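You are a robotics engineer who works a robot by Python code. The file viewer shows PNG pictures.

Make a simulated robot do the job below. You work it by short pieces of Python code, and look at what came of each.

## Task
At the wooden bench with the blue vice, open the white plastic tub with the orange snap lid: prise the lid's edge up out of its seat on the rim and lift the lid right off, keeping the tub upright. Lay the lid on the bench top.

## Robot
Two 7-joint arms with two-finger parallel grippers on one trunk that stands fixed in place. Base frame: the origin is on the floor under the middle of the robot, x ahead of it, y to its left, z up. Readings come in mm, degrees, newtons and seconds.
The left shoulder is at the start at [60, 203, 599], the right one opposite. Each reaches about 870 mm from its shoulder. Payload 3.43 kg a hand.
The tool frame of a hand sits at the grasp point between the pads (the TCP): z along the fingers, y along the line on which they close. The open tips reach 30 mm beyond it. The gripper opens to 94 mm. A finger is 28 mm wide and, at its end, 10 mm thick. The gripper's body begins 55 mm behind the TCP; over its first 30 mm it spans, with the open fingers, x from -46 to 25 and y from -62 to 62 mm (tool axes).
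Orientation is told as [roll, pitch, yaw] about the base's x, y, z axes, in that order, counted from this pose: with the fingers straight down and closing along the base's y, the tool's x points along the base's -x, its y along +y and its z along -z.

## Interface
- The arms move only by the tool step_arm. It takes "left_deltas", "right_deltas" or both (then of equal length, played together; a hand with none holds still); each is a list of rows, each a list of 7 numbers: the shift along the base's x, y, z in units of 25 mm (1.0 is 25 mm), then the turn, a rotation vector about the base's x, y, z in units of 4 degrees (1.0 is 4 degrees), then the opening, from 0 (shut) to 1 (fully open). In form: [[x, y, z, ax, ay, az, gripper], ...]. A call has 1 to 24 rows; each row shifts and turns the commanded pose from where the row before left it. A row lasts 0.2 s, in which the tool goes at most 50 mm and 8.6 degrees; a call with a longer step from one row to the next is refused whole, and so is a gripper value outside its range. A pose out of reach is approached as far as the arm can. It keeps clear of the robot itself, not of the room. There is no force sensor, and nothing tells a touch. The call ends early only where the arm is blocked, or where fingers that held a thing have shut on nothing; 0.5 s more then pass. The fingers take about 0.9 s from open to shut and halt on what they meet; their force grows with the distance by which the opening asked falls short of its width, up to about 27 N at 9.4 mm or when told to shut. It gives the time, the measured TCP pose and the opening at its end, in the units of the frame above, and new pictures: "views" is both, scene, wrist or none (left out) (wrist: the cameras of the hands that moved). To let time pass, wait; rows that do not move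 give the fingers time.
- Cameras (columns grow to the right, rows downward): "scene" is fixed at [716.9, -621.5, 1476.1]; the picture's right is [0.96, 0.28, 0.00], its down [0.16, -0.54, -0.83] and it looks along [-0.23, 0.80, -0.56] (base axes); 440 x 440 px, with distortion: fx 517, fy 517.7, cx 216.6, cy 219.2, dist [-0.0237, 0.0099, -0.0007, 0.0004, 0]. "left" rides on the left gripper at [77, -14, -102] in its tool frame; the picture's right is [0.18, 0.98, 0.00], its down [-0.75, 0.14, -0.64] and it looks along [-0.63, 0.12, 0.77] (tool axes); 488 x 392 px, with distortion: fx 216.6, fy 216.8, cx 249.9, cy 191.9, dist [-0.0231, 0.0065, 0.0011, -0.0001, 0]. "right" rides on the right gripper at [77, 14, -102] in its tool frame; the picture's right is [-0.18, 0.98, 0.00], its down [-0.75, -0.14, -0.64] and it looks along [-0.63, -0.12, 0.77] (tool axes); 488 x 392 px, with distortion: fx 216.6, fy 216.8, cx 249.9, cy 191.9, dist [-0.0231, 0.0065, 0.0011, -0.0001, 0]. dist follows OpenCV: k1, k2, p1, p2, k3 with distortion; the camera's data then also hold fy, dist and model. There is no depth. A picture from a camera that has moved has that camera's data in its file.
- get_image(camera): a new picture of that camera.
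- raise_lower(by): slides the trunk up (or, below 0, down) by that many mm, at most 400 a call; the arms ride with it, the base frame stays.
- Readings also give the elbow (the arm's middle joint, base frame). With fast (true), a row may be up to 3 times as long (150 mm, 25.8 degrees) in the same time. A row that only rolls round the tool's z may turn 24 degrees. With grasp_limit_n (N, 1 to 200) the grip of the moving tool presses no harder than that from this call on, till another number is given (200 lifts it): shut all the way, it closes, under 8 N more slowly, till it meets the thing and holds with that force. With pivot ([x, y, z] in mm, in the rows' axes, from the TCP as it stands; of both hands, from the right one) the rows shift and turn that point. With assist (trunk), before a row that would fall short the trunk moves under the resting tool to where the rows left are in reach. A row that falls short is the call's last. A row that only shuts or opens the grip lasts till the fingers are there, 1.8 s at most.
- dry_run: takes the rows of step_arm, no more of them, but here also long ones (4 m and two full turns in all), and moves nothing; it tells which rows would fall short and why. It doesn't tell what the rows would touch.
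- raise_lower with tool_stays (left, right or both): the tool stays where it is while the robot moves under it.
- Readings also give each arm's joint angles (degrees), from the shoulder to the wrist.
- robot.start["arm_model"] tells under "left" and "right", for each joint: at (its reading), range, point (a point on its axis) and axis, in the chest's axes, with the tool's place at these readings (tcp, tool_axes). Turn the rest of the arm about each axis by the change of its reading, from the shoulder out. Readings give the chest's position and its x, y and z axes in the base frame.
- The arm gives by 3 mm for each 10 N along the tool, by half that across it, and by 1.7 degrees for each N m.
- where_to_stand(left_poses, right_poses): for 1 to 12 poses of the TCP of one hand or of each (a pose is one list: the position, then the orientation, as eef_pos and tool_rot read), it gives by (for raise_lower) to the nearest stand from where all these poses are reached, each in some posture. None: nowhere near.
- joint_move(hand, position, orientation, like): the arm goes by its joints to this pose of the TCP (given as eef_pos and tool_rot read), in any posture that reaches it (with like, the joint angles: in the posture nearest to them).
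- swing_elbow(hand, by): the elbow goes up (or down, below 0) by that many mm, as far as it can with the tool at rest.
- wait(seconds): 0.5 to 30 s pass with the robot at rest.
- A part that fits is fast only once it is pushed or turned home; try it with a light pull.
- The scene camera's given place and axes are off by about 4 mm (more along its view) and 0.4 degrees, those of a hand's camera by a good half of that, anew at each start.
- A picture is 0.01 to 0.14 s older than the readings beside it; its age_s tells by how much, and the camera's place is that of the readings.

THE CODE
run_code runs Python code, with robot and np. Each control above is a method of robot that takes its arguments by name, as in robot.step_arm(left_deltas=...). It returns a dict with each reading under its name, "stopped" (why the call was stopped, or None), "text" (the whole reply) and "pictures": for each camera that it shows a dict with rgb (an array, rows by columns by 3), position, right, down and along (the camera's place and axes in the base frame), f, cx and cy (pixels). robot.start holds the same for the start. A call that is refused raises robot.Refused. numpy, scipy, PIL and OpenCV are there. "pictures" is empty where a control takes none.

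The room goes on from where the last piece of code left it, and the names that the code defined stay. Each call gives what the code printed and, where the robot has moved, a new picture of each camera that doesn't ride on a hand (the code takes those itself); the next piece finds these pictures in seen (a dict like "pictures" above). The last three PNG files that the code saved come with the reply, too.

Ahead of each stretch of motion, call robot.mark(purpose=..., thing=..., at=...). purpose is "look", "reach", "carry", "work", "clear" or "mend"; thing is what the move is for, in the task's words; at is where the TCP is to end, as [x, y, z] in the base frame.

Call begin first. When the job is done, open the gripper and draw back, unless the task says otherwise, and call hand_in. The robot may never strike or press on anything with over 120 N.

Request:
begin()

```text
The code runs in /workdir/runs/start0.
t: 0.0
left_eef_pos: [425.3, 203.8, 885.5]
left_tool_rot: [-0.1, -0.1, 0.0]
left_finger_gap: 93.9
left_joint angles: [-34.7, 13.1, -13.5, 58.5, -17.3, 115.2, 14.7]
left_elbow: [157.5, 258.7, 925.5]
right_eef_pos: [426.2, -204.0, 856.6]
right_tool_rot: [0.0, 0.1, 0.0]
right_finger_gap: 94.0
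right_joint angles: [-22.1, 9.9, 2.1, 67.6, -19.8, 109.9, 18.5]
right_elbow: [148.7, -280.9, 924.2]
trunk travel left (down, up): [-154.0, 96.0]
chest position: [1.9, 0.8, 598.4]
chest axes: [[1.0, 0.0, -0.002], [0.0, 1.0, 0.0], [0.002, 0.0, 1.0]]
at 0 s; pictures: scene
```

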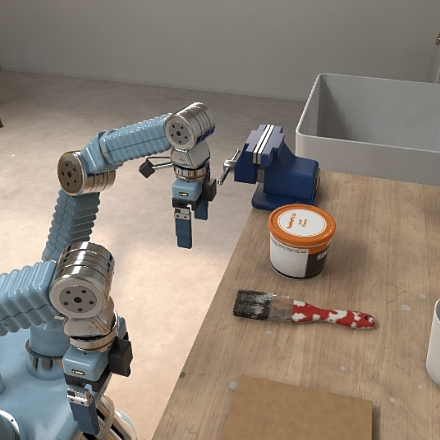

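```python
from PIL import Image
import cv2, json
print({k:v for k,v in robot.start.items() if k not in('pictures','text')})
P={}
for c in ['scene','left','right']:
    r=robot.get_image(camera=c)
    P[c]=r['pictures'][c]
    print(c,{k:v for k,v in P[c].items() if k!='rgb'})
    im=Image.fromarray(P[c]['rgb']); im.resize((im.width*2,im.height*2),Image.LANCZOS).save(c+'.png')
```

```text
{'stopped': None, 't': 0.0, 'left_eef_pos': [425.3, 203.8, 885.5], 'left_tool_rot': [-0.1, -0.1, 0.0], 'left_finger_gap': 93.9, 'left_joint angles': [-34.7, 13.1, -13.5, 58.5, -17.3, 115.2, 14.7], 'left_elbow': [157.5, 258.7, 925.5], 'right_eef_pos': [426.2, -204.0, 856.6], 'right_tool_rot': [0.0, 0.1, 0.0], 'right_finger_gap': 94.0, 'right_joint angles': [-22.1, 9.9, 2.1, 67.6, -19.8, 109.9, 18.5], 'right_elbow': [148.7, -280.9, 924.2], 'trunk travel left (down, up)': [-154.0, 96.0], 'chest position': [1.9, 0.8, 598.4], 'chest axes': [[1.0, 0.0, -0.002], [0.0, 1.0, 0.0], [0.002, 0.0, 1.0]], 'arm_model': {'left': {'at': [-34.65, 13.05, -13.5, 58.47, -17.35, 115.18, 14.74], 'range': [[-129.0, 129.0], [-84.0, 118.0], [-147.0, 147.0], [2.0, 147.0], [-164.0, 164.0], [-115.0, 115.0], [-172.0, 172.0]], 'point': [[59.1, 147.3, -150.9], [58.8, 202.8, 1.2], [77.8, 224.8, 100.0], [155.2, 261.5, 327.4], [232.1, 252.4, 402.3], [420.3, 202.8, 494.7], [420.6, 202.8, 424.7]], 'axis': [[-0.0018, 0.3429, 0.9394], [0.5692, 0.7727, -0.281], [-0.1839, -0.2135, -0.9595], [0.3665, 0.8909, -0.2684], [-0.8736, 0.2302, -0.4288], [0.2543, 0.9671, 0.001], [-0.0037, 0.0, 1.0]], 'slides': [False, False, False, False, False, False, False], 'tcp': [421.1, 202.8, 289.7], 'tool_axes': [[-1.0, -0.0001, -0.0037], [-0.0001, 1.0, 0.0], [0.0037, 0.0, -1.0]]}, 'right': {'at': [-22.07, 9.86, 2.07, 67.57, -19.83, 109.87, 18.52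], 'range': [[-129.0, 129.0], [-84.0, 118.0], [-147.0, 147.0], [2.0, 147.0], [-164.0, 164.0], [-115.0, 115.0], [-172.0, 172.0]], 'point': [[59.1, -147.3, -150.9], [58.8, -202.8, 1.2], [75.0, -231.3, 98.8], [145.5, -282.0, 325.8], [228.5, -267.2, 392.8], [420.4, -202.8, 466.5], [420.6, -202.8, 396.5]], 'axis': [[0.0018, 0.3429, -0.9394], [-0.3763, 0.8706, 0.317], [0.1568, -0.2774, 0.9479], [-0.4091, 0.8553, 0.318], [0.8908, 0.2987, 0.3425], [-0.3177, 0.9482, -0.0009], [0.003, 0.0001, -1.0]], 'slides': [False, False, False, False, False, False, False], 'tcp': [421.0, -202.8, 261.5], 'tool_axes': [[-1.0, 0.0, -0.003], [0.0, 1.0, 0.0001], [0.003, 0.0001, -1.0]]}}}
scene {'position': array([ 716.9, -621.5, 1476.1]), 'right': array([0.9599, 0.2803, 0.    ]), 'down': array([ 0.1565, -0.5361, -0.8295]), 'along': array([-0.2325,  0.7963, -0.5585]), 'f': 517.0, 'cx': 216.6, 'cy': 219.2, 'fy': 517.7, 'dist': array([-0.0237,  0.0099, -0.0007,  0.0004,  0.    ]), 'model': 'radial', 'age_s': 0.029}
left {'position': array([349.5, 190.6, 987.5]), 'right': array([-1.817e-01,  9.834e-01, -3.000e-04]), 'down': array([0.7542, 0.1396, 0.6417]), 'along': array([ 0.631 ,  0.1165, -0.767 ]), 'f': 216.6, 'cx': 249.9, 'cy': 191.9, 'fy': 216.8, 'dist': array([-0.0231,  0.0065,  0.0011, -0.0001,  0.    ]), 'model': 'radial', 'age_s': 0.045}
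right {'position': array([ 349.1, -189. ,  958.6]), 'right': array([1.837e-01, 9.830e-01, 2.000e-04]), 'down': array([ 0.7539, -0.141 ,  0.6417]), 'along': array([ 0.6308, -0.1178, -0.767 ]), 'f': 216.6, 'cx': 249.9, 'cy': 191.9, 'fy': 216.8, 'dist': array([-0.0231,  0.0065,  0.0011, -0.0001,  0.    ]), 'model': 'radial', 'age_s': 0.042}
at 0 s; pictures: scene.png, left.png, right.png
```

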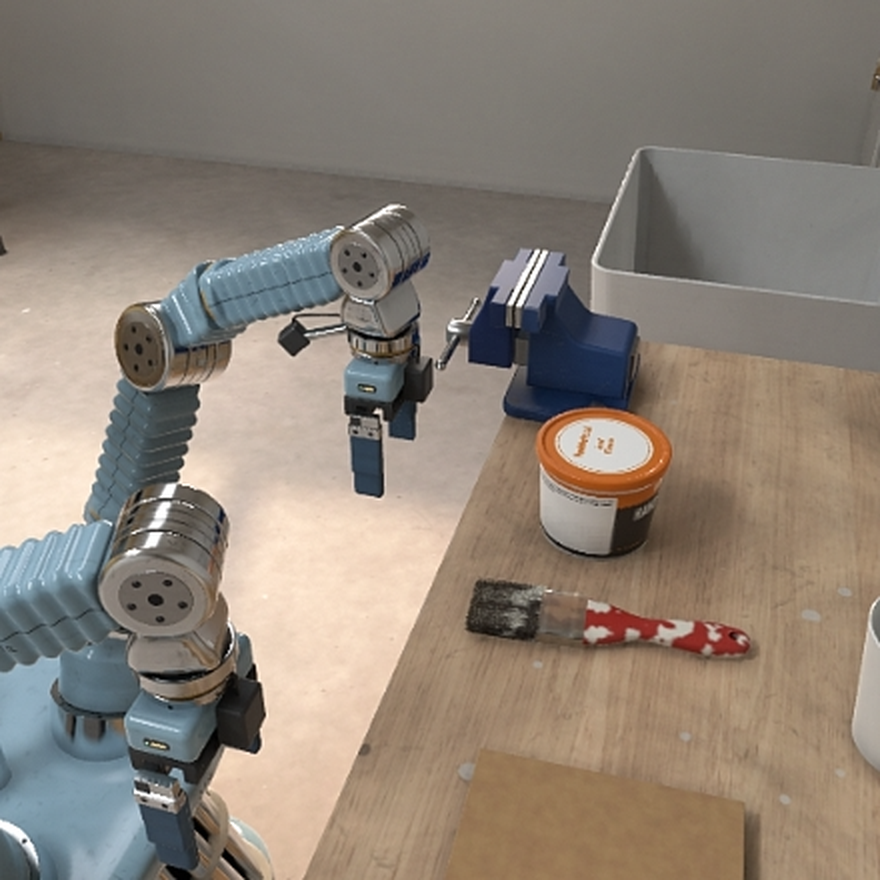

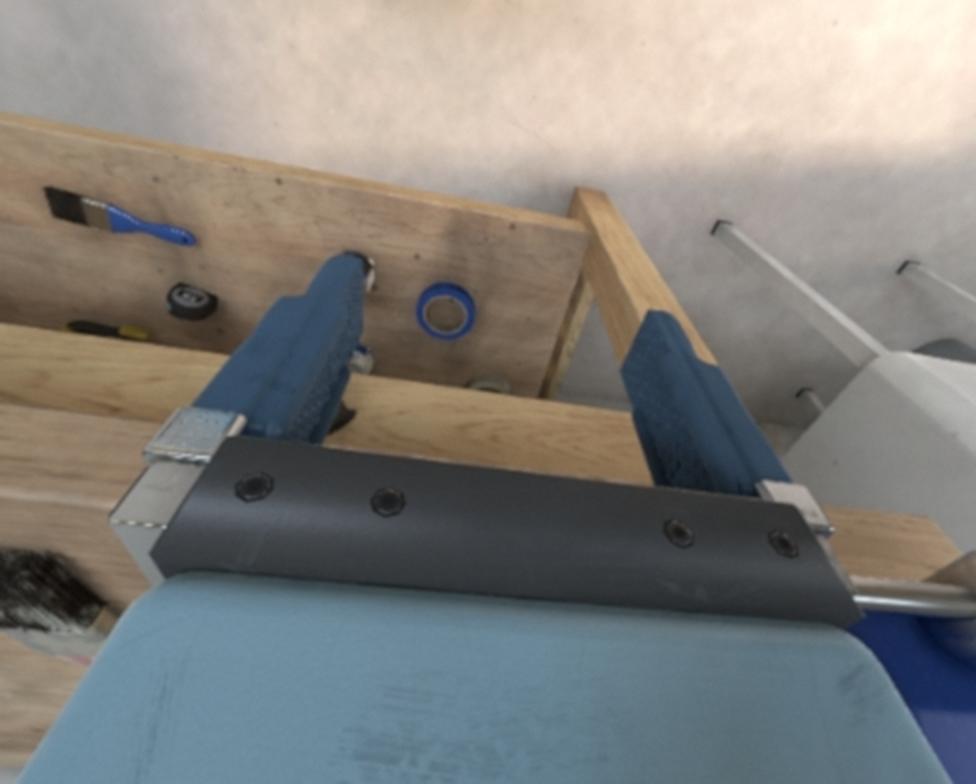

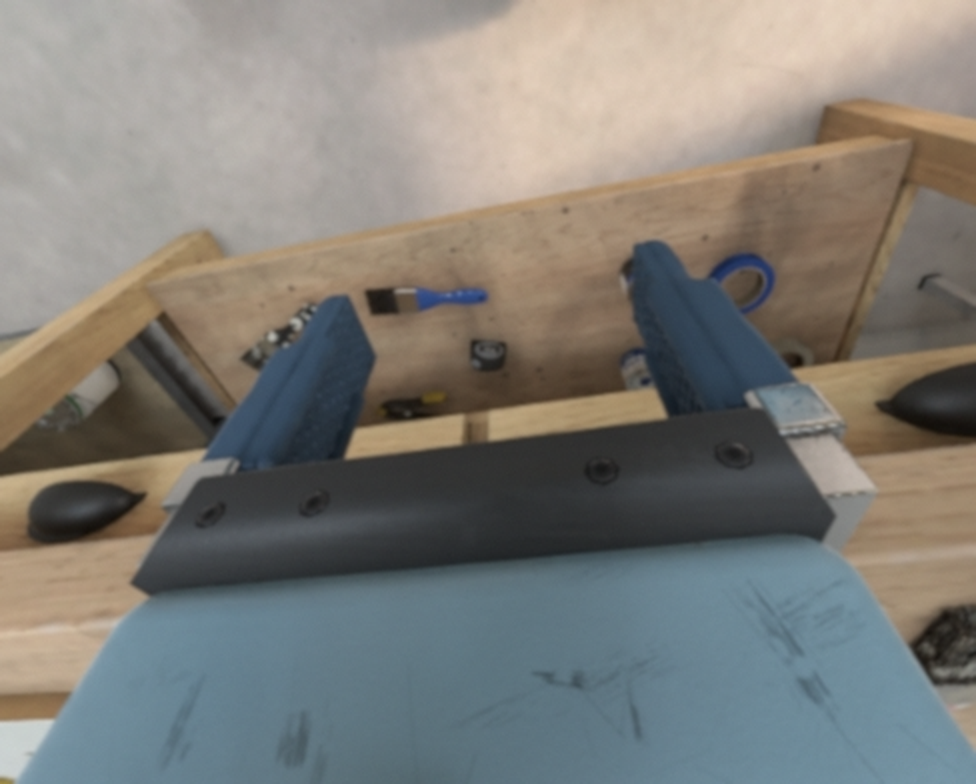

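```python
def ray(p,u,v):
    K=np.array([[p['f'],0,p['cx']],[0,p.get('fy',p['f']),p['cy']],[0,0,1]])
    x=cv2.undistortPoints(np.array([[[u,v]]],float),K,np.array(p['dist']))[0,0]
    d=np.array(p['right'])*x[0]+np.array(p['down'])*x[1]+np.array(p['along'])
    return np.array(p['position'],float),d/np.linalg.norm(d)
def onz(p,u,v,z):
    o,d=ray(p,u,v); return o+d*(z-o[2])/d[2]
def proj(p,X):
    X=np.atleast_2d(np.array(X,float))-p['position']
    C=np.stack([X@p['right'],X@p['down'],X@p['along']],1)
    K=np.array([[p['f'],0,p['cx']],[0,p.get('fy',p['f']),p['cy']],[0,0,1]])
    return cv2.projectPoints(C,np.zeros(3),np.zeros(3),K,np.array(p['dist']))[0][:,0]
def tri(obs):
    A=np.zeros((3,3));b=np.zeros(3);R=[ray(*o) for o in obs]
    for o,d in R:
        M=np.eye(3)-np.outer(d,d);A+=M;b+=M@o
    X=np.linalg.solve(A,b)
    return X,[float(np.linalg.norm(np.cross(X-o,d))) for o,d in R]
def crop(p,box,s,name,grid=False):
    rgb=p['rgb'] if isinstance(p,dict) else p
    im=Image.fromarray(rgb).crop(box); im=im.resize((im.width*s,im.height*s),Image.BICUBIC); im.save(name); return im
def avg(cam,n=8):
    ps=[robot.get_image(camera=cam)['pictures'][cam] for i in range(n)]
    p=dict(ps[-1]); p['rgb']=np.mean([q['rgb'].astype(float) for q in ps],0).round().astype(np.uint8); return p
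S0=avg('scene',6)
crop(S0,(250,190,350,290),10,'a.png')
crop(S0,(200,100,440,440),4,'b.png')
```

```text
at 0 s; pictures: a.png, b.png
```

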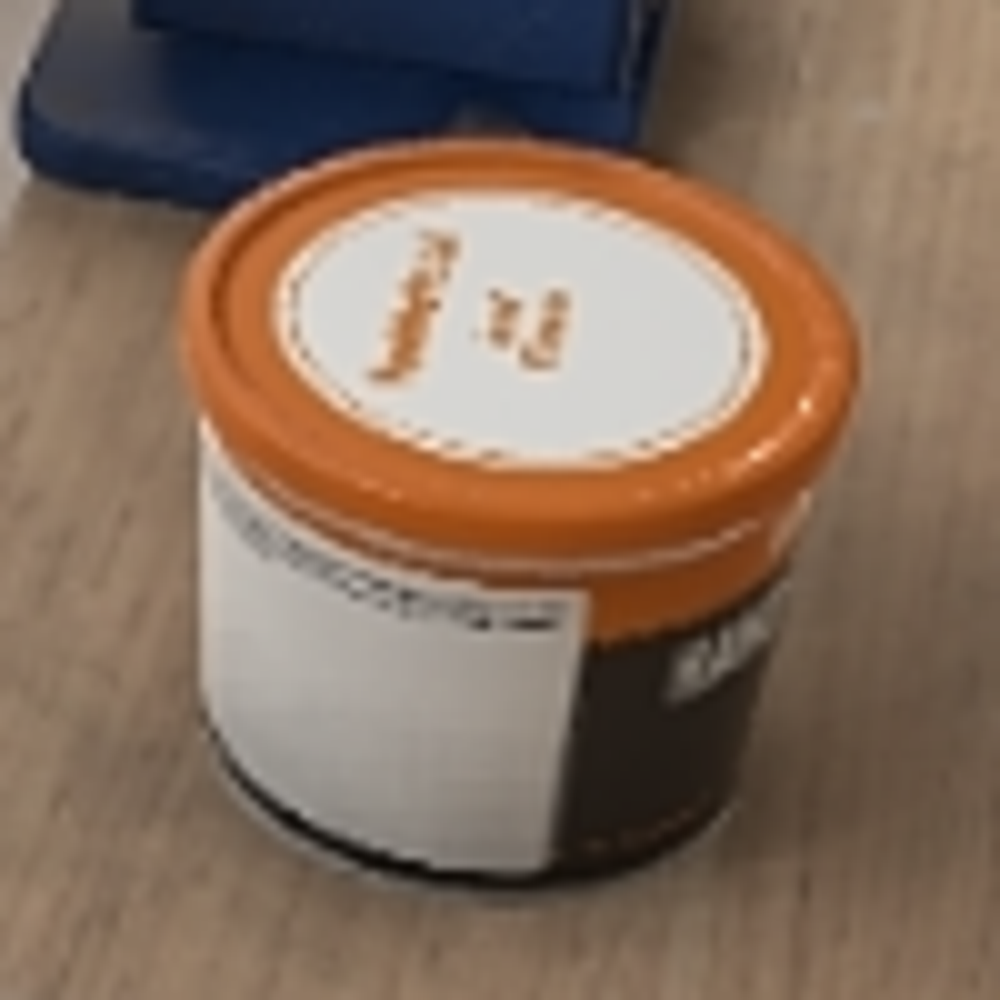

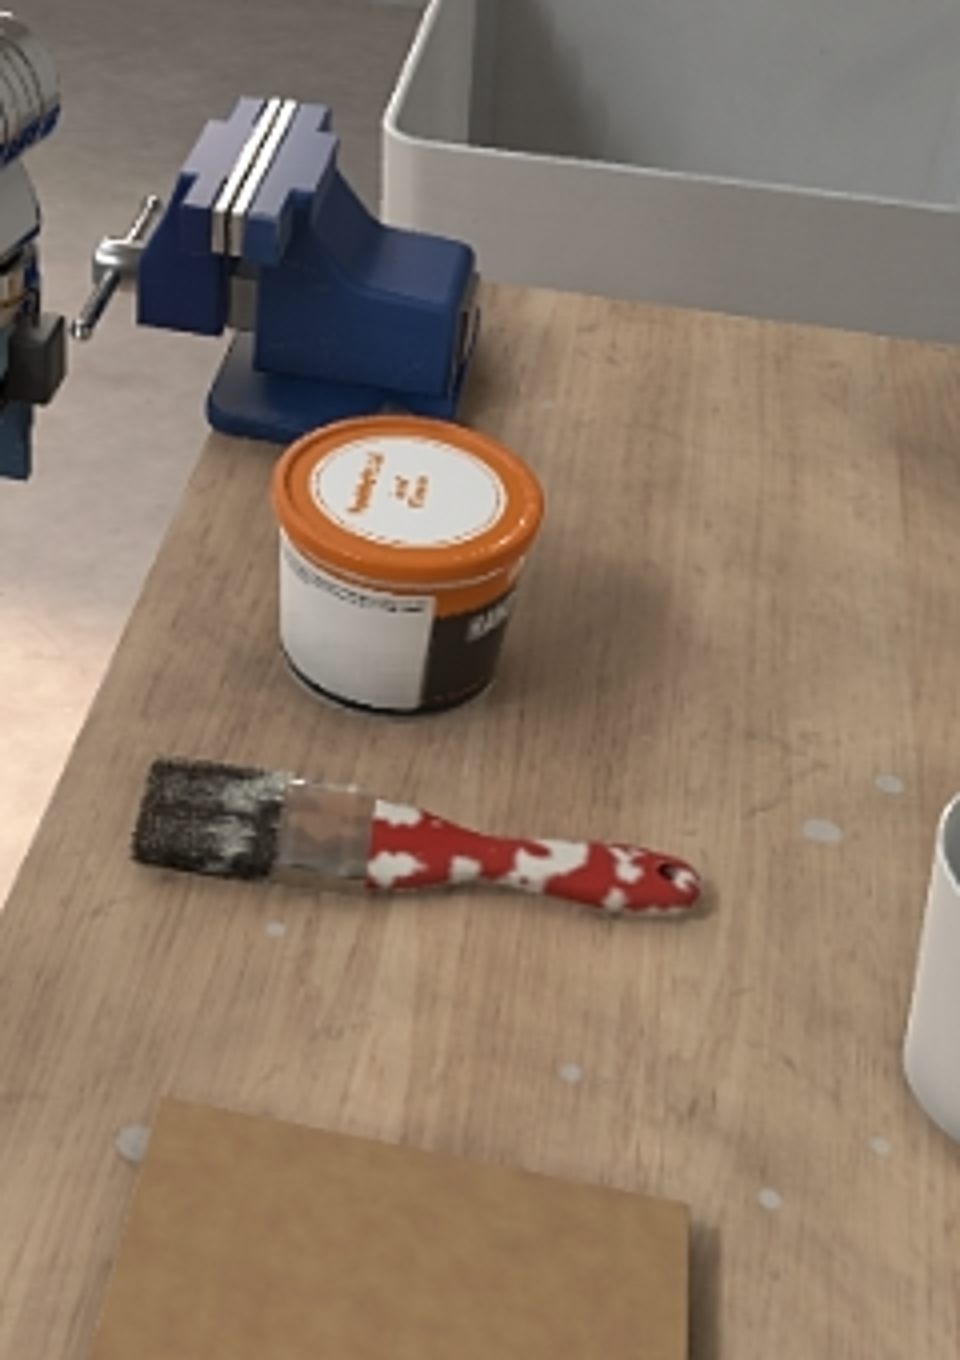

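```python
L0=avg('left',6);R0=avg('right',6)
crop(L0,(0,180,100,392),5,'a.png')
crop(R0,(388,180,488,392),5,'b.png')
crop(L0,(388,220,488,392),5,'c.png')
```

```text
at 0 s; pictures: a.png, b.png, c.png
```

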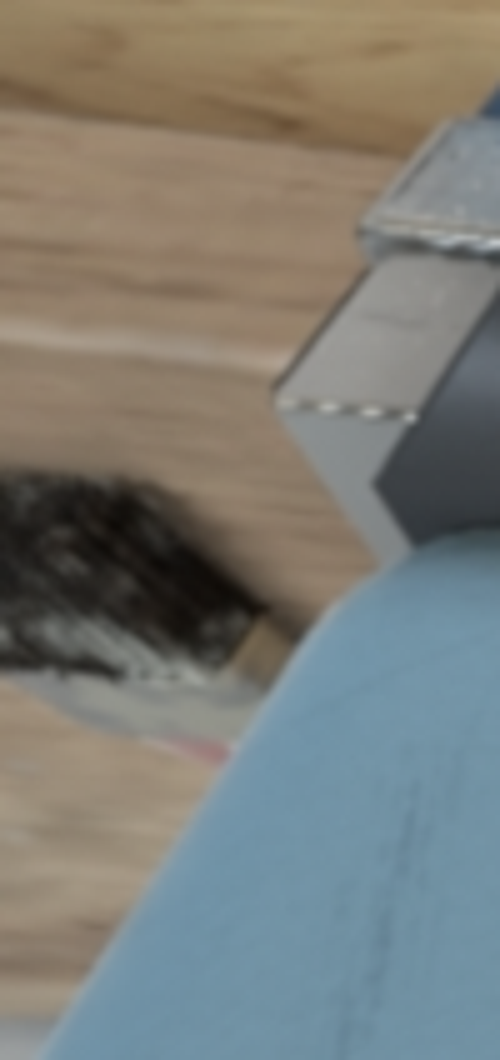

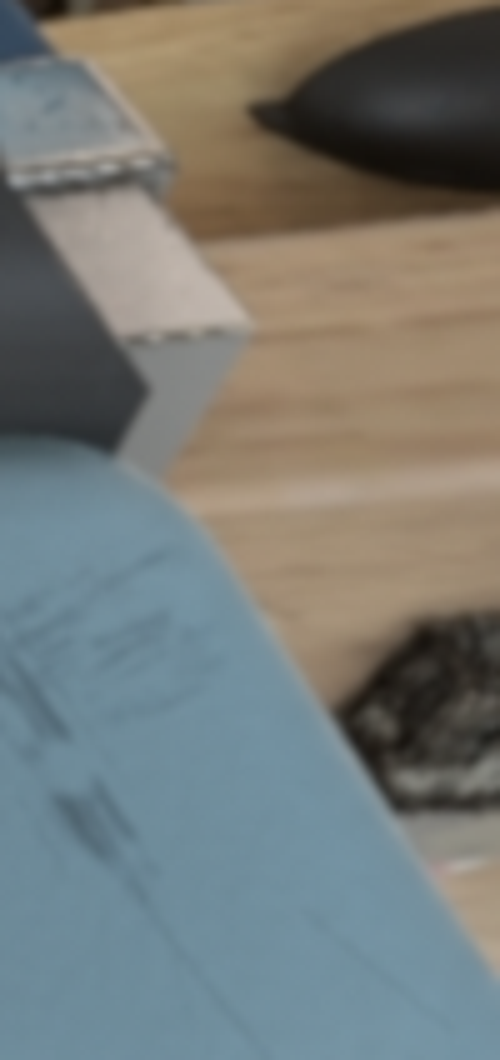

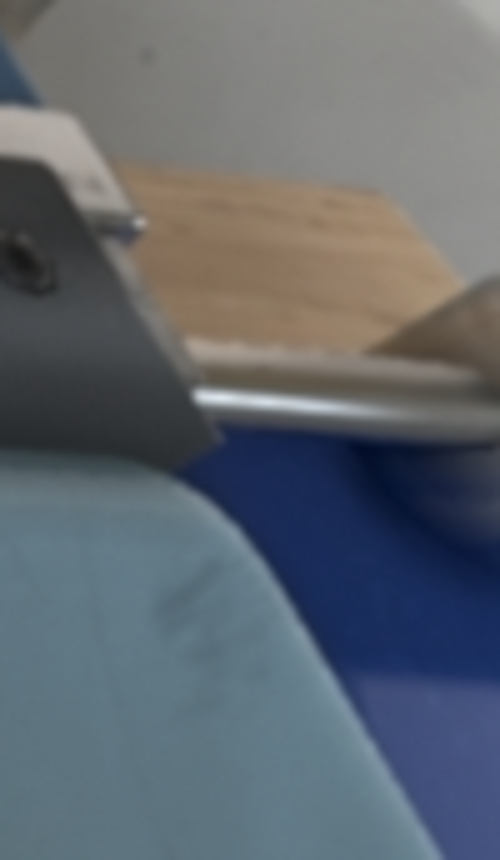

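```python
for z in [780,800,820,840,860,880,900]:
    print(z,[onz(S0,*q,z)[:2].round().tolist() for q in [(252,210),(200,328.5),(152.5,439)]],[onz(L0,*q,z)[:2].round().tolist() for q in [(0,247),(54,252)]],[onz(R0,*q,z)[:2].round().tolist() for q in [(430,280),(487,275),(0,319),(58,311.5)]])
print(tri([(S0,200+155/4,100+762/4),(L0,27,275)]))
print(tri([(S0,200+135/4,100+850/4),(R0,388+84,180+124)]))
print(tri([(S0,200+285/4,100+778/4),(L0,44,180+134)]))
```

```text
780 [[500.0, 435.0], [498.0, 18.0], [499.0, -215.0]] [[708.0, -156.0], [706.0, -74.0]] [[738.0, 43.0], [739.0, 130.0], [750.0, -819.0], [737.0, -663.0]]
800 [[506.0, 404.0], [505.0, -1.0], [505.0, -227.0]] [[673.0, -122.0], [672.0, -48.0]] [[695.0, 17.0], [695.0, 95.0], [705.0, -748.0], [694.0, -609.0]]
820 [[512.0, 374.0], [511.0, -19.0], [512.0, -239.0]] [[639.0, -89.0], [638.0, -23.0]] [[651.0, -9.0], [652.0, 59.0], [660.0, -678.0], [650.0, -556.0]]
840 [[519.0, 344.0], [517.0, -37.0], [518.0, -250.0]] [[604.0, -56.0], [603.0, 3.0]] [[608.0, -35.0], [608.0, 23.0], [615.0, -607.0], [607.0, -503.0]]
860 [[525.0, 313.0], [524.0, -56.0], [524.0, -262.0]] [[570.0, -22.0], [569.0, 28.0]] [[564.0, -61.0], [564.0, -13.0], [570.0, -537.0], [563.0, -450.0]]
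880 [[531.0, 283.0], [530.0, -74.0], [530.0, -274.0]] [[535.0, 11.0], [534.0, 54.0]] [[520.0, -87.0], [521.0, -48.0], [525.0, -466.0], [520.0, -397.0]]
900 [[537.0, 253.0], [536.0, -92.0], [537.0, -285.0]] [[501.0, 45.0], [500.0, 79.0]] [[477.0, -113.0], [477.0, -84.0], [481.0, -396.0], [476.0, -344.0]]
(array([567.98026857,  22.2807026 , 886.20147937]), [0.11138293206043601, 0.11138293206028645])
(array([573.69011533, -31.99307474, 881.88373856]), [3.834508586086183, 3.834508586086051])
(array([625.73490637,  19.81997918, 896.40834988]), [2.483626076642464, 2.483626076642269])
at 0 s; pictures: none, as the robot has not moved
```

```python
from scipy.optimize import least_squares
f=lambda x,y:(250+x/10-0.5,190+y/10-0.5)
bot=[f(*q) for q in [(203,745),(240,805),(300,848),(400,885),(500,897),(600,888),(680,858),(730,800)]]
for zb in [878,882]:
    Q=np.array([onz(S0,*q,zb)[:2] for q in bot])
    s=least_squares(lambda c:np.linalg.norm(Q-c[:2],axis=1)-c[2],[620,160,55]);print(zb,s.x,s.fun.round(1))
lab=[f(*q) for q in [(275,310),(330,225),(420,195),(500,190),(620,210),(720,270),(770,355),(730,425),(650,460),(550,470),(430,450),(330,395)]]
top=[f(*q) for q in [(183,310),(215,225),(300,165),(400,142),(500,138),(620,155),(740,205),(830,290),(860,365)]]
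for z in [960,970,980,990,1000]:
  for pts in (lab,top):
    Q=np.array([onz(S0,*q,z)[:2] for q in pts])
    s=least_squares(lambda c:np.linalg.norm(Q-c[:2],axis=1)-c[2],[620,160,55]);print(z,s.x.round(1),s.fun.round(1))
for n,q,z in [('vice base fl',(200+210/4,100+430/4),880),('vice base r',(200+455/4,100+425/4),890),('brush end',(200+700/4,100+890/4),890),('board c1',(200+165/4,100+1100/4),890),('board c2',(200+690/4,100+1205/4),890),('bucket',(200+905/4,100+1080/4),880),('bench end',(200+490/4,100+285/4),880),('bench end2',(439,100+340/4),880),('vice top',(200+230/4,100+215/4),1010),('vice top2',(200+280/4,100+100/4),1010),('vice h',(200+80/4,100+330/4),950),('vice h',(200+155/4,100+200/4),950)]:
    print(n,onz(S0,*q,z).round())
```

```text
878 [648.6530782  138.52926357  50.56180098] [-0.2  0.4  0.1 -0.3 -0.4  0.1  0.7 -0.4]
882 [649.10950303 133.44630609  50.22365171] [-0.2  0.4  0.1 -0.3 -0.4  0.1  0.7 -0.4]
960 [649.3 148.3  43.7] [-0.2  0.7  0.5  0.3  0.1 -1.7 -0.1  0.7  0.7  0.4 -0.1 -1.4]
960 [647.9 150.7  59.3] [-0.2 -0.5  0.6  0.1  0.1  0.3 -0.6 -1.1  1.2]
970 [650.6 133.4  42.8] [-0.2  0.7  0.5  0.3  0.1 -1.7 -0.1  0.7  0.6  0.4 -0.1 -1.3]
970 [649.2 135.8  58.1] [-0.2 -0.5  0.6  0.1  0.1  0.3 -0.6 -1.1  1.2]
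980 [651.9 118.5  42. ] [-0.2  0.7  0.5  0.3  0.1 -1.6 -0.1  0.7  0.6  0.4 -0.1 -1.3]
980 [650.5 120.8  57. ] [-0.2 -0.5  0.6  0.1  0.1  0.3 -0.6 -1.1  1.2]
990 [653.2 103.6  41.1] [-0.2  0.6  0.5  0.3  0.1 -1.6 -0.1  0.7  0.6  0.4 -0.1 -1.3]
990 [651.9 105.9  55.8] [-0.2 -0.5  0.6  0.1  0.1  0.3 -0.6 -1.1  1.1]
1000 [654.5  88.6  40.3] [-0.2  0.6  0.5  0.3  0.1 -1.6 -0.1  0.6  0.6  0.4 -0.1 -1.2]
1000 [ -90932.1 1035154.8 1039079. ] [ 37.9  11.4 -10.2 -20.9 -25.6 -24.1 -12.1  11.2  32.4]
vice base fl [530. 293. 880.]
vice base r [656. 318. 890.]
brush end [793.   5. 890.]
board c1 [ 616. -152.  890.]
board c2 [ 795. -146.  890.]
bucket [869. -61. 880.]
bench end [655. 497. 880.]
bench end2 [920. 506. 880.]
vice top [ 536.  289. 1010.]
vice top2 [ 532.  434. 1010.]
vice h [467. 259. 950.]
vice h [467. 413. 950.]
at 0 s; pictures: none, as the robot has not moved
```

```python
from scipy.spatial.transform import Rotation as Ro, Slerp
def rect(p,z,x0,x1,y0,y1,s=2):
    xs=np.arange(x1,x0,-1/s);ys=np.arange(y1,y0,-1/s)
    X,Y=np.meshgrid(xs,ys,indexing='ij')
    uv=proj(p,np.stack([X.ravel(),Y.ravel(),np.full(X.size,z)],1)).reshape(*X.shape,2).astype(np.float32)
    im=cv2.remap(p['rgb'],uv[...,0],uv[...,1],cv2.INTER_CUBIC)
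    for x in range(int(np.ceil(x0/50)*50),x1,50):
        r=int((x1-x)*s);cv2.line(im,(0,r),(im.shape[1],r),(0,255,255),1);cv2.putText(im,str(x),(2,r-2),0,.45,(255,255,0))
    for y in range(int(np.ceil(y0/50)*50),y1,50):
        c=int((y1-y)*s);cv2.line(im,(c,0),(c,im.shape[0]),(0,255,255),1);cv2.putText(im,str(y),(c+2,12),0,.45,(255,255,0))
    return im
Image.fromarray(rect(S0,880,500,950,-280,400,1.6)).save('a.png')
R0m=np.diag([-1.,1,-1])
def rot2R(r): return Ro.from_euler('xyz',r,degrees=True).as_matrix()@R0m
def R2rot(R): return Ro.from_matrix(R@R0m.T).as_euler('xyz',degrees=True)
def RL(az,th):  # fingers th degrees up from straight down, heading az, closing level
    return Ro.from_euler('z',az,degrees=True).as_matrix()@Ro.from_euler('y',-th,degrees=True).as_matrix()@R0m
def RR(az,dn):  # fingers heading az, dn degrees below level, closing upright
    a,d=np.radians([az,dn]);z=np.array([np.cos(a)*np.cos(d),np.sin(a)*np.cos(d),-np.sin(d)]);x=np.array([-np.sin(a),np.cos(a),0]);return np.stack([x,np.cross(z,x),z],1)
AM=robot.start['arm_model']
def fk(h,q,chest=np.array([1.9,.8,598.4])):
    m=AM[h];T=np.eye(4);pts=[]
    for i in range(7):
        p=np.array(m['point'][i]);a=np.array(m['axis'][i]);pts.append((T@np.r_[p,1])[:3]+chest)
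        R=Ro.from_rotvec(a*np.radians(q[i]-m['at'][i])).as_matrix();M=np.eye(4);M[:3,:3]=R;M[:3,3]=p-R@p;T=T@M
    return (T@np.r_[m['tcp'],1])[:3]+chest,T[:3,:3]@np.array(m['tool_axes']).T,np.array(pts)
def ik(h,p,R,q0,chest=np.array([1.9,.8,598.4])):
    rg=np.array(AM[h]['range']);q0=np.clip(q0,rg[:,0]+.01,rg[:,1]-.01)
    def e(q):
        a,B,_=fk(h,q,chest);return np.r_[a-p,200*Ro.from_matrix(B@R.T).as_rotvec(),.02*(q-q0)]
    s=least_squares(e,q0,bounds=(rg[:,0],rg[:,1]));return s.x,np.linalg.norm(s.fun[:6])
C=np.array([649,135.])
for az,th in [(0,60),(0,70),(-10,65)]:
    R=RL(az,th);d=np.array([np.cos(np.radians(az)),np.sin(np.radians(az))]);p=np.r_[C-22*d,900]-30*R[:,2]
    q,e=ik('left',p,R,np.array(AM['left']['at']));print('L',az,th,p.round(),q.round(),round(e,1),fk('left',q)[2][[3,5]].round().tolist())
for az in [45,55,65]:
    R=RR(az,0);p=np.r_[C,972]-85*R[:,2]
    q,e=ik('right',p,R,np.array(AM['right']['at']));print('R',az,p.round(),R2rot(R).round(),q.round(),round(e,1),fk('right',q)[2][[3,5]].round().tolist())
R=RR(10,15);q,e=ik('right',np.array([660,-90,925]),R,q);print(q.round(),e,fk('right',q)[2][[3,5]].round().tolist())
```

```text
L 0 60 [601. 135. 915.] [-40.  11. -13.  78. -47.  47.  36.] 0.0 [[144.0, 260.0, 930.0], [423.0, 135.0, 1017.0]]
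L 0 70 [599. 135. 910.] [-40.   7. -12.  90. -66.  36.  54.] 0.0 [[125.0, 277.0, 931.0], [406.0, 135.0, 980.0]]
L -10 65 [601. 144. 913.] [-36.   7. -13.  85. -37.  34.  22.] 0.0 [[126.0, 284.0, 929.0], [418.0, 176.0, 999.0]]
R 45 [589.  75. 972.] [ 90.   0. -45.] [-15.  19.  25.  81.  21.   7.  46.] 0.0 [[196.0, -261.0, 912.0], [444.0, -70.0, 972.0]]
R 55 [600.  65. 972.] [ 90.   0. -35.] [-6. 24. 32. 74. 40. 20. 23.] 0.0 [[223.0, -271.0, 897.0], [483.0, -103.0, 972.0]]
R 65 [613.  58. 972.] [ 90.   0. -25.] [-7. 29. 27. 63. 45. 37. 18.] 0.0 [[251.0, -261.0, 881.0], [526.0, -128.0, 972.0]]
[-71.  30. -71.  78.  29.  19.  69.] 0.038195192508716794 [[151.0, -149.0, 928.0], [465.0, -124.0, 978.0]]
at 0 s; pictures: a.png
```

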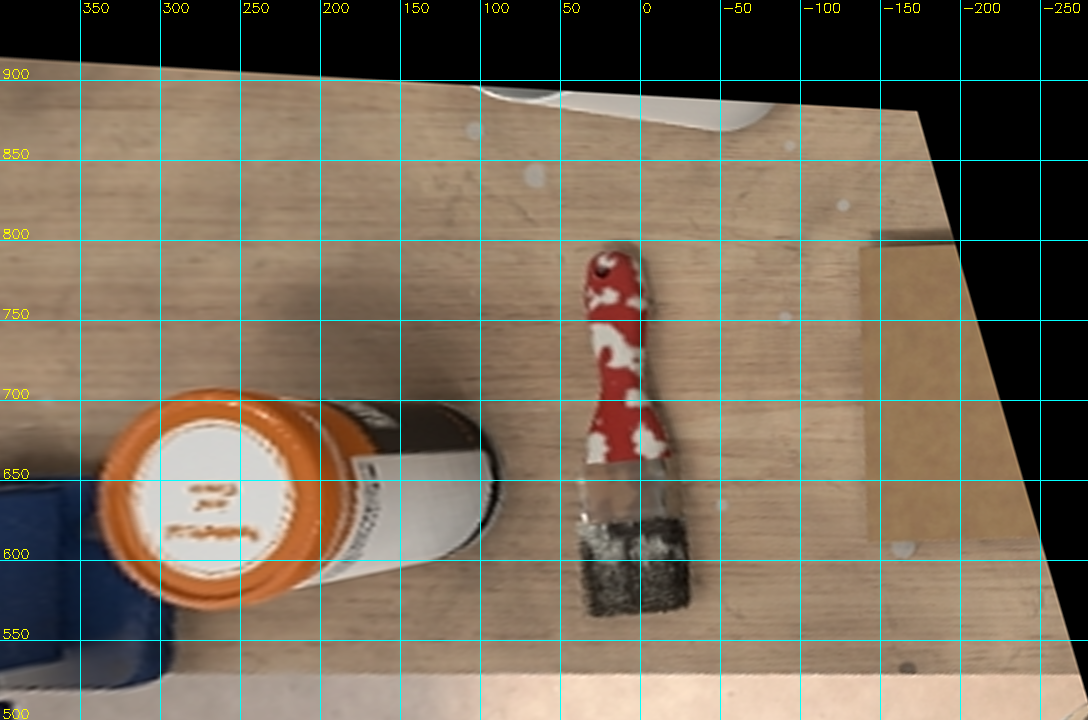

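```python
for z in [930,950,970]: print(z,onz(S0,220,182,z).round(),onz(L0,440,300,z).round())
st=robot.start
cmd={h:[np.array(st[h+'_eef_pos']),rot2R(st[h+'_tool_rot']),1.0] for h in('left','right')}
def ease(t): return 0.5*(t*t*(3-2*t))+0.5*t
def bez(P,t):
    P=[np.array(p,float) for p in P]
    while len(P)>1:P=[a*(1-t)+b*t for a,b in zip(P,P[1:])]
    return P[0]
def path(h,p,R=None,g=None,n=10,via=(),frm=None,rspan=(0,1),gspan=(0,1),e=ease):
    p0,Ra,g0=frm or cmd[h];R=Ra if R is None else R;g=g0 if g is None else g
    sl=Slerp([0,1],Ro.from_matrix([Ra,R]));out=[]
    for i in range(1,n+1):
        t=e(i/n);u=np.clip((t-rspan[0])/(rspan[1]-rspan[0]),0,1);w=np.clip((t-gspan[0])/(gspan[1]-gspan[0]),0,1)
        out.append([bez([p0,*via,p],t),sl(u).as_matrix(),g0+(g-g0)*w])
    return out
def rows(h,ps):
    a=cmd[h];o=[]
    for b in ps:
        o.append([*((b[0]-a[0])/25),*(Ro.from_matrix(b[1]@a[1].T).as_rotvec(degrees=True)/4),float(np.clip(b[2],0,1))]);a=b
    return [[float(x) for x in r] for r in o]
def show(r):
    print('stopped',r['stopped'],'t',r['t'],'chest',r.get('chest position'))
    for h in('left','right'):
        print(h,r[h+'_eef_pos'],r[h+'_tool_rot'],'gap',r[h+'_finger_gap'],'err',(np.array(r[h+'_eef_pos'])-cmd[h][0]).round(1),Ro.from_matrix(rot2R(r[h+'_tool_rot'])@cmd[h][1].T).as_rotvec(degrees=True).round(1),'q',r[h+'_joint angles'],'elbow',r[h+'_elbow'])
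def go(left=None,right=None,dry=False,**k):
    global last
    a={}
    if left:a['left_deltas']=rows('left',left)
    if right:a['right_deltas']=rows('right',right)
    if dry: print(robot.dry_run(**a)['text']);return
    last=robot.step_arm(**a,**k)
    if left:cmd['left']=left[-1]
    if right:cmd['right']=right[-1]
    show(last)
    if last['stopped']:print(last['text'])
    return last
pl=path('left',[505,147,930],RL(-5,70),n=18,via=[[425,155,930]])
pr=path('right',np.r_[C-175*RR(55,0)[:2,2],978],RR(55,0),g=.4,n=18,via=[[420,-190,990],[480,-100,985]])
go(pl,pr,dry=True)
```

```text
930 [457. 294. 930.] [460. 329. 930.]
950 [467. 261. 950.] [422. 281. 950.]
970 [476. 227. 970.] [383. 233. 970.]
every row is in reach
at 0 s; pictures: scene
```

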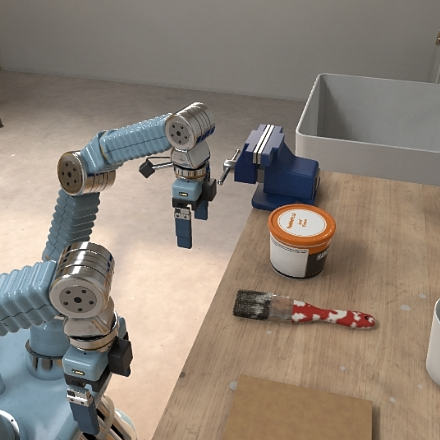

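```python
robot.mark(purpose='reach',thing='white plastic tub and its orange snap lid',at=[505,147,930])
go(pl,pr)
L1=avg('left',6);R1=avg('right',6)
crop(L1,(0,0,488,392),2,'a.png');crop(R1,(0,0,488,392),2,'b.png')
```

```text
stopped None t 4.8 chest [1.7, 0.9, 598.4]
left [503.3, 146.3, 931.2] [0.5, -69.8, -5.2] gap 93.9 err [-1.7 -0.7  1.2] [0.2 0.2 0.3] q [-40.7, -8.2, -4.6, 101.1, -62.8, 41.8, 48.9] elbow [50.8, 331.0, 919.4]
right [545.7, -6.1, 978.8] [90.2, 0.0, -35.1] gap 38.9 err [-2.9  2.3  0.8] [ 0.2 -0.1 -0.1] q [-14.4, 7.4, 10.2, 87.0, 63.9, 30.5, 7.6] elbow [134.7, -293.3, 926.9]
at 5 s; pictures: scene, a.png, b.png
```

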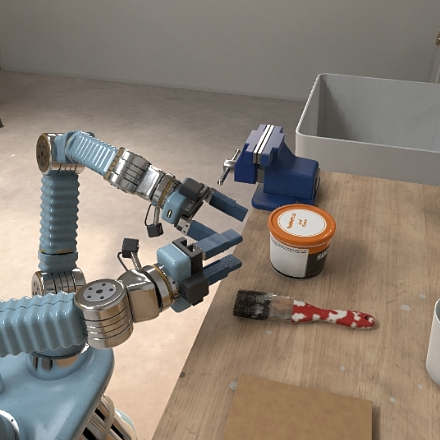

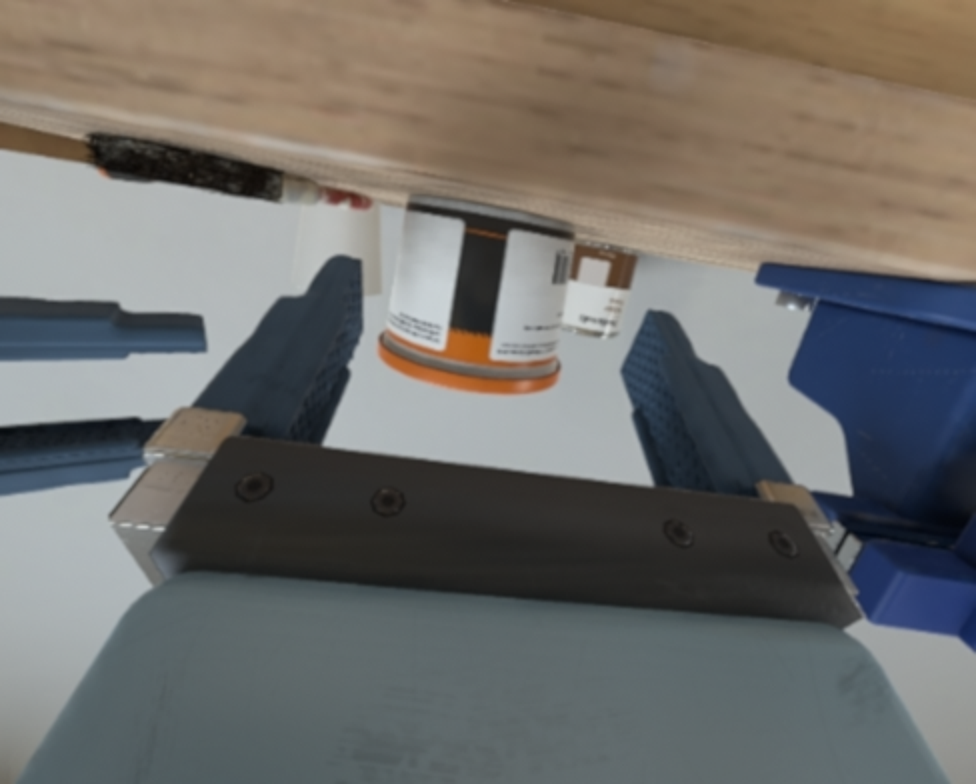

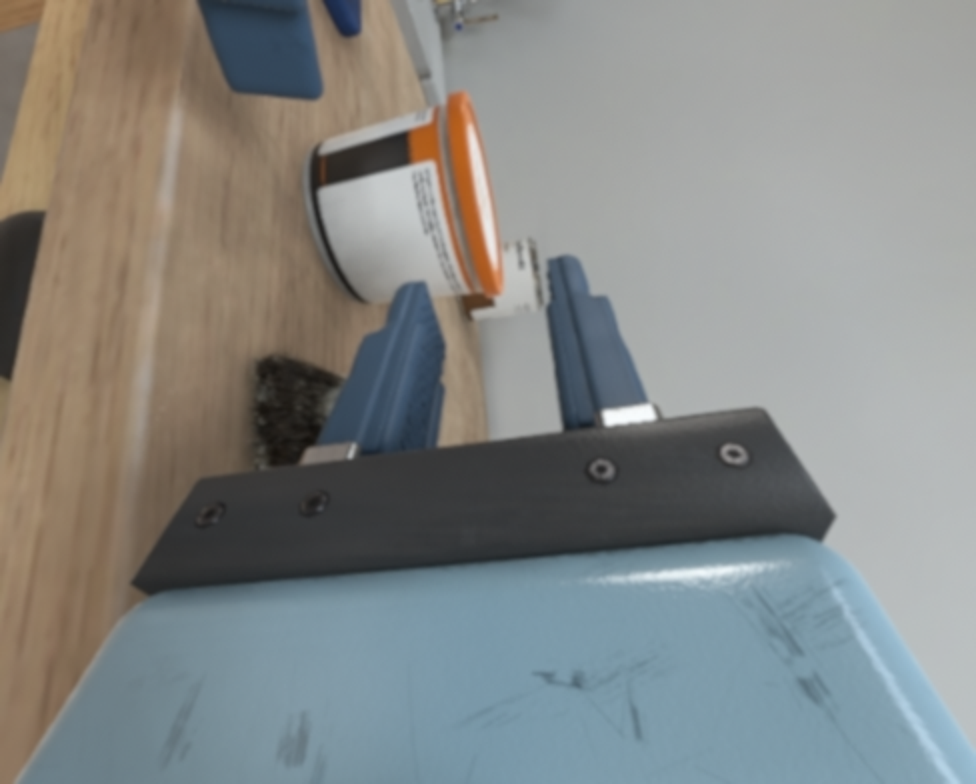

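```python
def vrect(p,c,az=None,s=6,u=(-75,75),z=(865,990),step=10,grid=True):
    # vertical plane through c, across the view direction (or along az)
    if az is None:
        d=np.array(c[:2])-p['position'][:2];d/=np.linalg.norm(d);t=np.array([d[1],-d[0]])
    else: t=np.array([np.cos(np.radians(az)),np.sin(np.radians(az))])
    us=np.arange(u[0],u[1],1/s);zs=np.arange(z[1],z[0],-1/s)
    Z,U=np.meshgrid(zs,us,indexing='ij')
    X=np.stack([c[0]+U*t[0],c[1]+U*t[1],Z],-1)
    uv=proj(p,X.reshape(-1,3)).reshape(*Z.shape,2).astype(np.float32)
    im=cv2.remap(p['rgb'],uv[...,0],uv[...,1],cv2.INTER_CUBIC);ov=im.copy()
    for a in range(int(np.ceil(z[0]/step)*step),z[1],step):
        r=int((z[1]-a)*s)
        if grid:cv2.line(ov,(0,r),(im.shape[1],r),(0,255,255),1)
        for o in(im,ov):cv2.putText(o,str(a),(2,r-2),0,.45,(255,255,0))
    for a in range(int(np.ceil(u[0]/step)*step),u[1],step):
        k=int((a-u[0])*s)
        if grid:cv2.line(ov,(k,0),(k,im.shape[0]),(0,255,255),1)
        for o in(im,ov):cv2.putText(o,str(a),(k+2,12),0,.45,(255,255,0))
    return cv2.addWeighted(im,.7,ov,.3,0)
Image.fromarray(vrect(L1,C)).save('a.png');Image.fromarray(vrect(R1,C)).save('b.png')
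S1=avg('scene',6);crop(S1,(120,160,350,320),4,'c.png')
print(L1['position'],R1['position'])
```

```text
[379.6 143.6 895.3] [425.3 -45.8 993.4]
at 5 s; pictures: a.png, b.png, c.png
```

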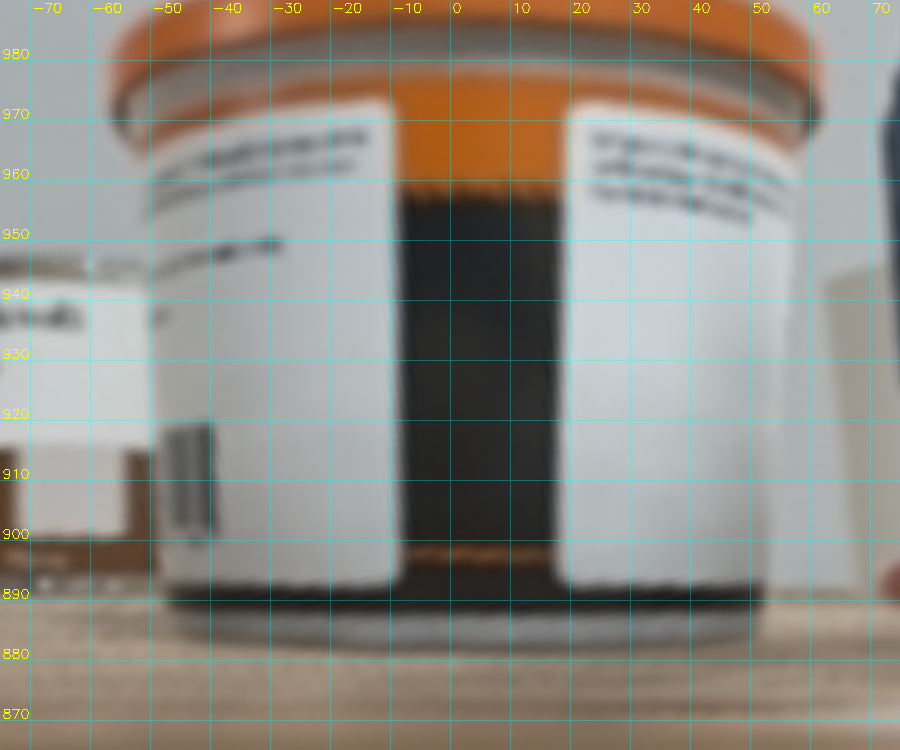

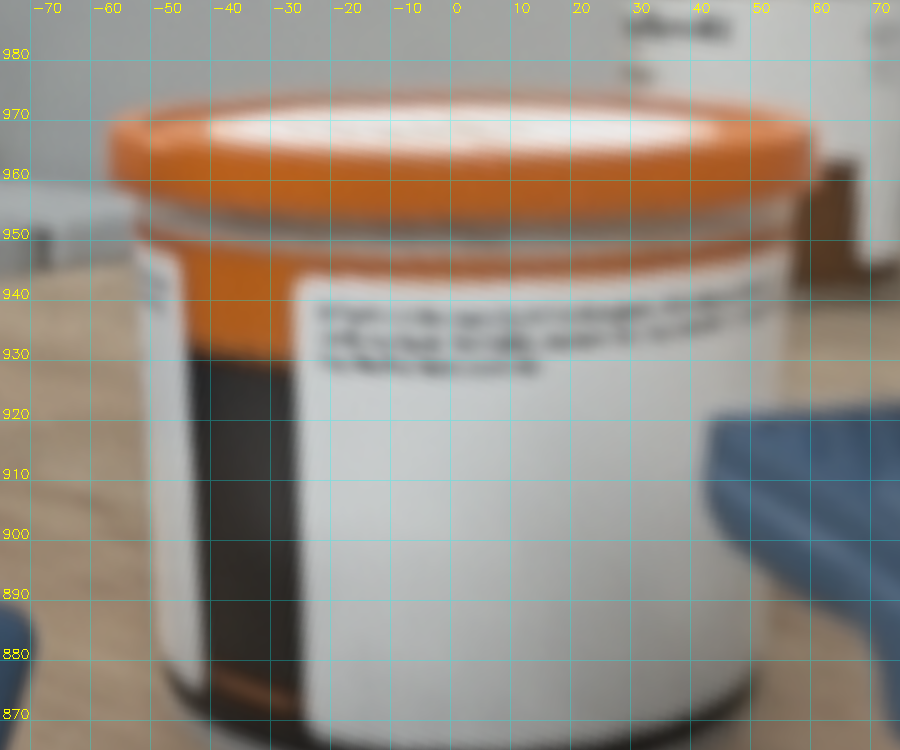

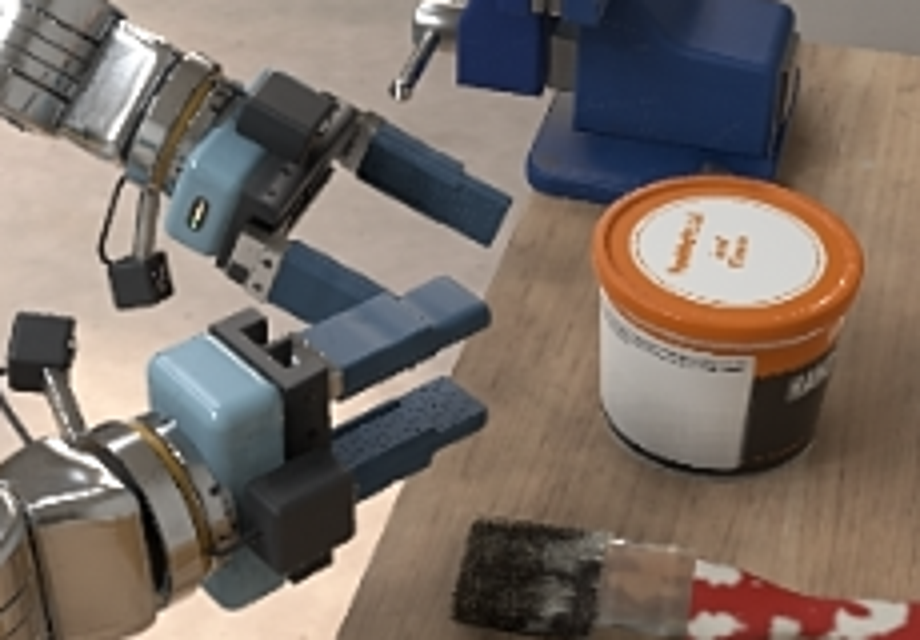

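```python
def pose(h,r=None):
    r=r or last;return np.array(r[h+'_eef_pos']),rot2R(r[h+'_tool_rot']),r[h+'_finger_gap']
def fing(h,r=None):
    p,R,g=pose(h,r);L=[]
    for s in(-1,1):
        a,b=s*g/2,s*(g/2+10)
        for l in ([(14,a,-30),(14,a,30),(-14,a,30),(-14,a,-30)],[(14,a,30),(14,b,30),(-14,b,30),(-14,a,30)],[(14,b,30),(14,b,5)],[(-14,b,30),(-14,b,5)]):
            L.append(p+np.array(l)@R.T)
    return L
def circ(c,r,z): 
    a=np.linspace(0,2*np.pi,90);return np.stack([c[0]+r*np.cos(a),c[1]+r*np.sin(a),np.full(90,z)],1)
def over(p,box,s,L,name,gam=1):
    rgb=(255*(p['rgb']/255.)**gam).astype(np.uint8)
    im=np.array(crop(rgb,box,s,name))
    for l in L:
        uv=(proj(p,l)+.5-np.array(box[:2]))*s
        cv2.polylines(im,[np.clip(uv,-1e5,1e5).round().astype(np.int32)],False,(0,255,0),1,cv2.LINE_AA)
    Image.fromarray(im).save(name)
r1=last
C=np.array([649,132.5])
M=fing('left')+fing('right')+[circ(C,48.3,880),circ(C,57.8,961),circ(C,57.8,970)]
over(L1,(60,80,390,250),4,M,'a.png',.7);over(R1,(90,0,340,230),5,M,'b.png',.7);over(S1,(170,180,350,290),7,M,'c.png',.7)
```

```text
at 5 s; pictures: a.png, b.png, c.png
```

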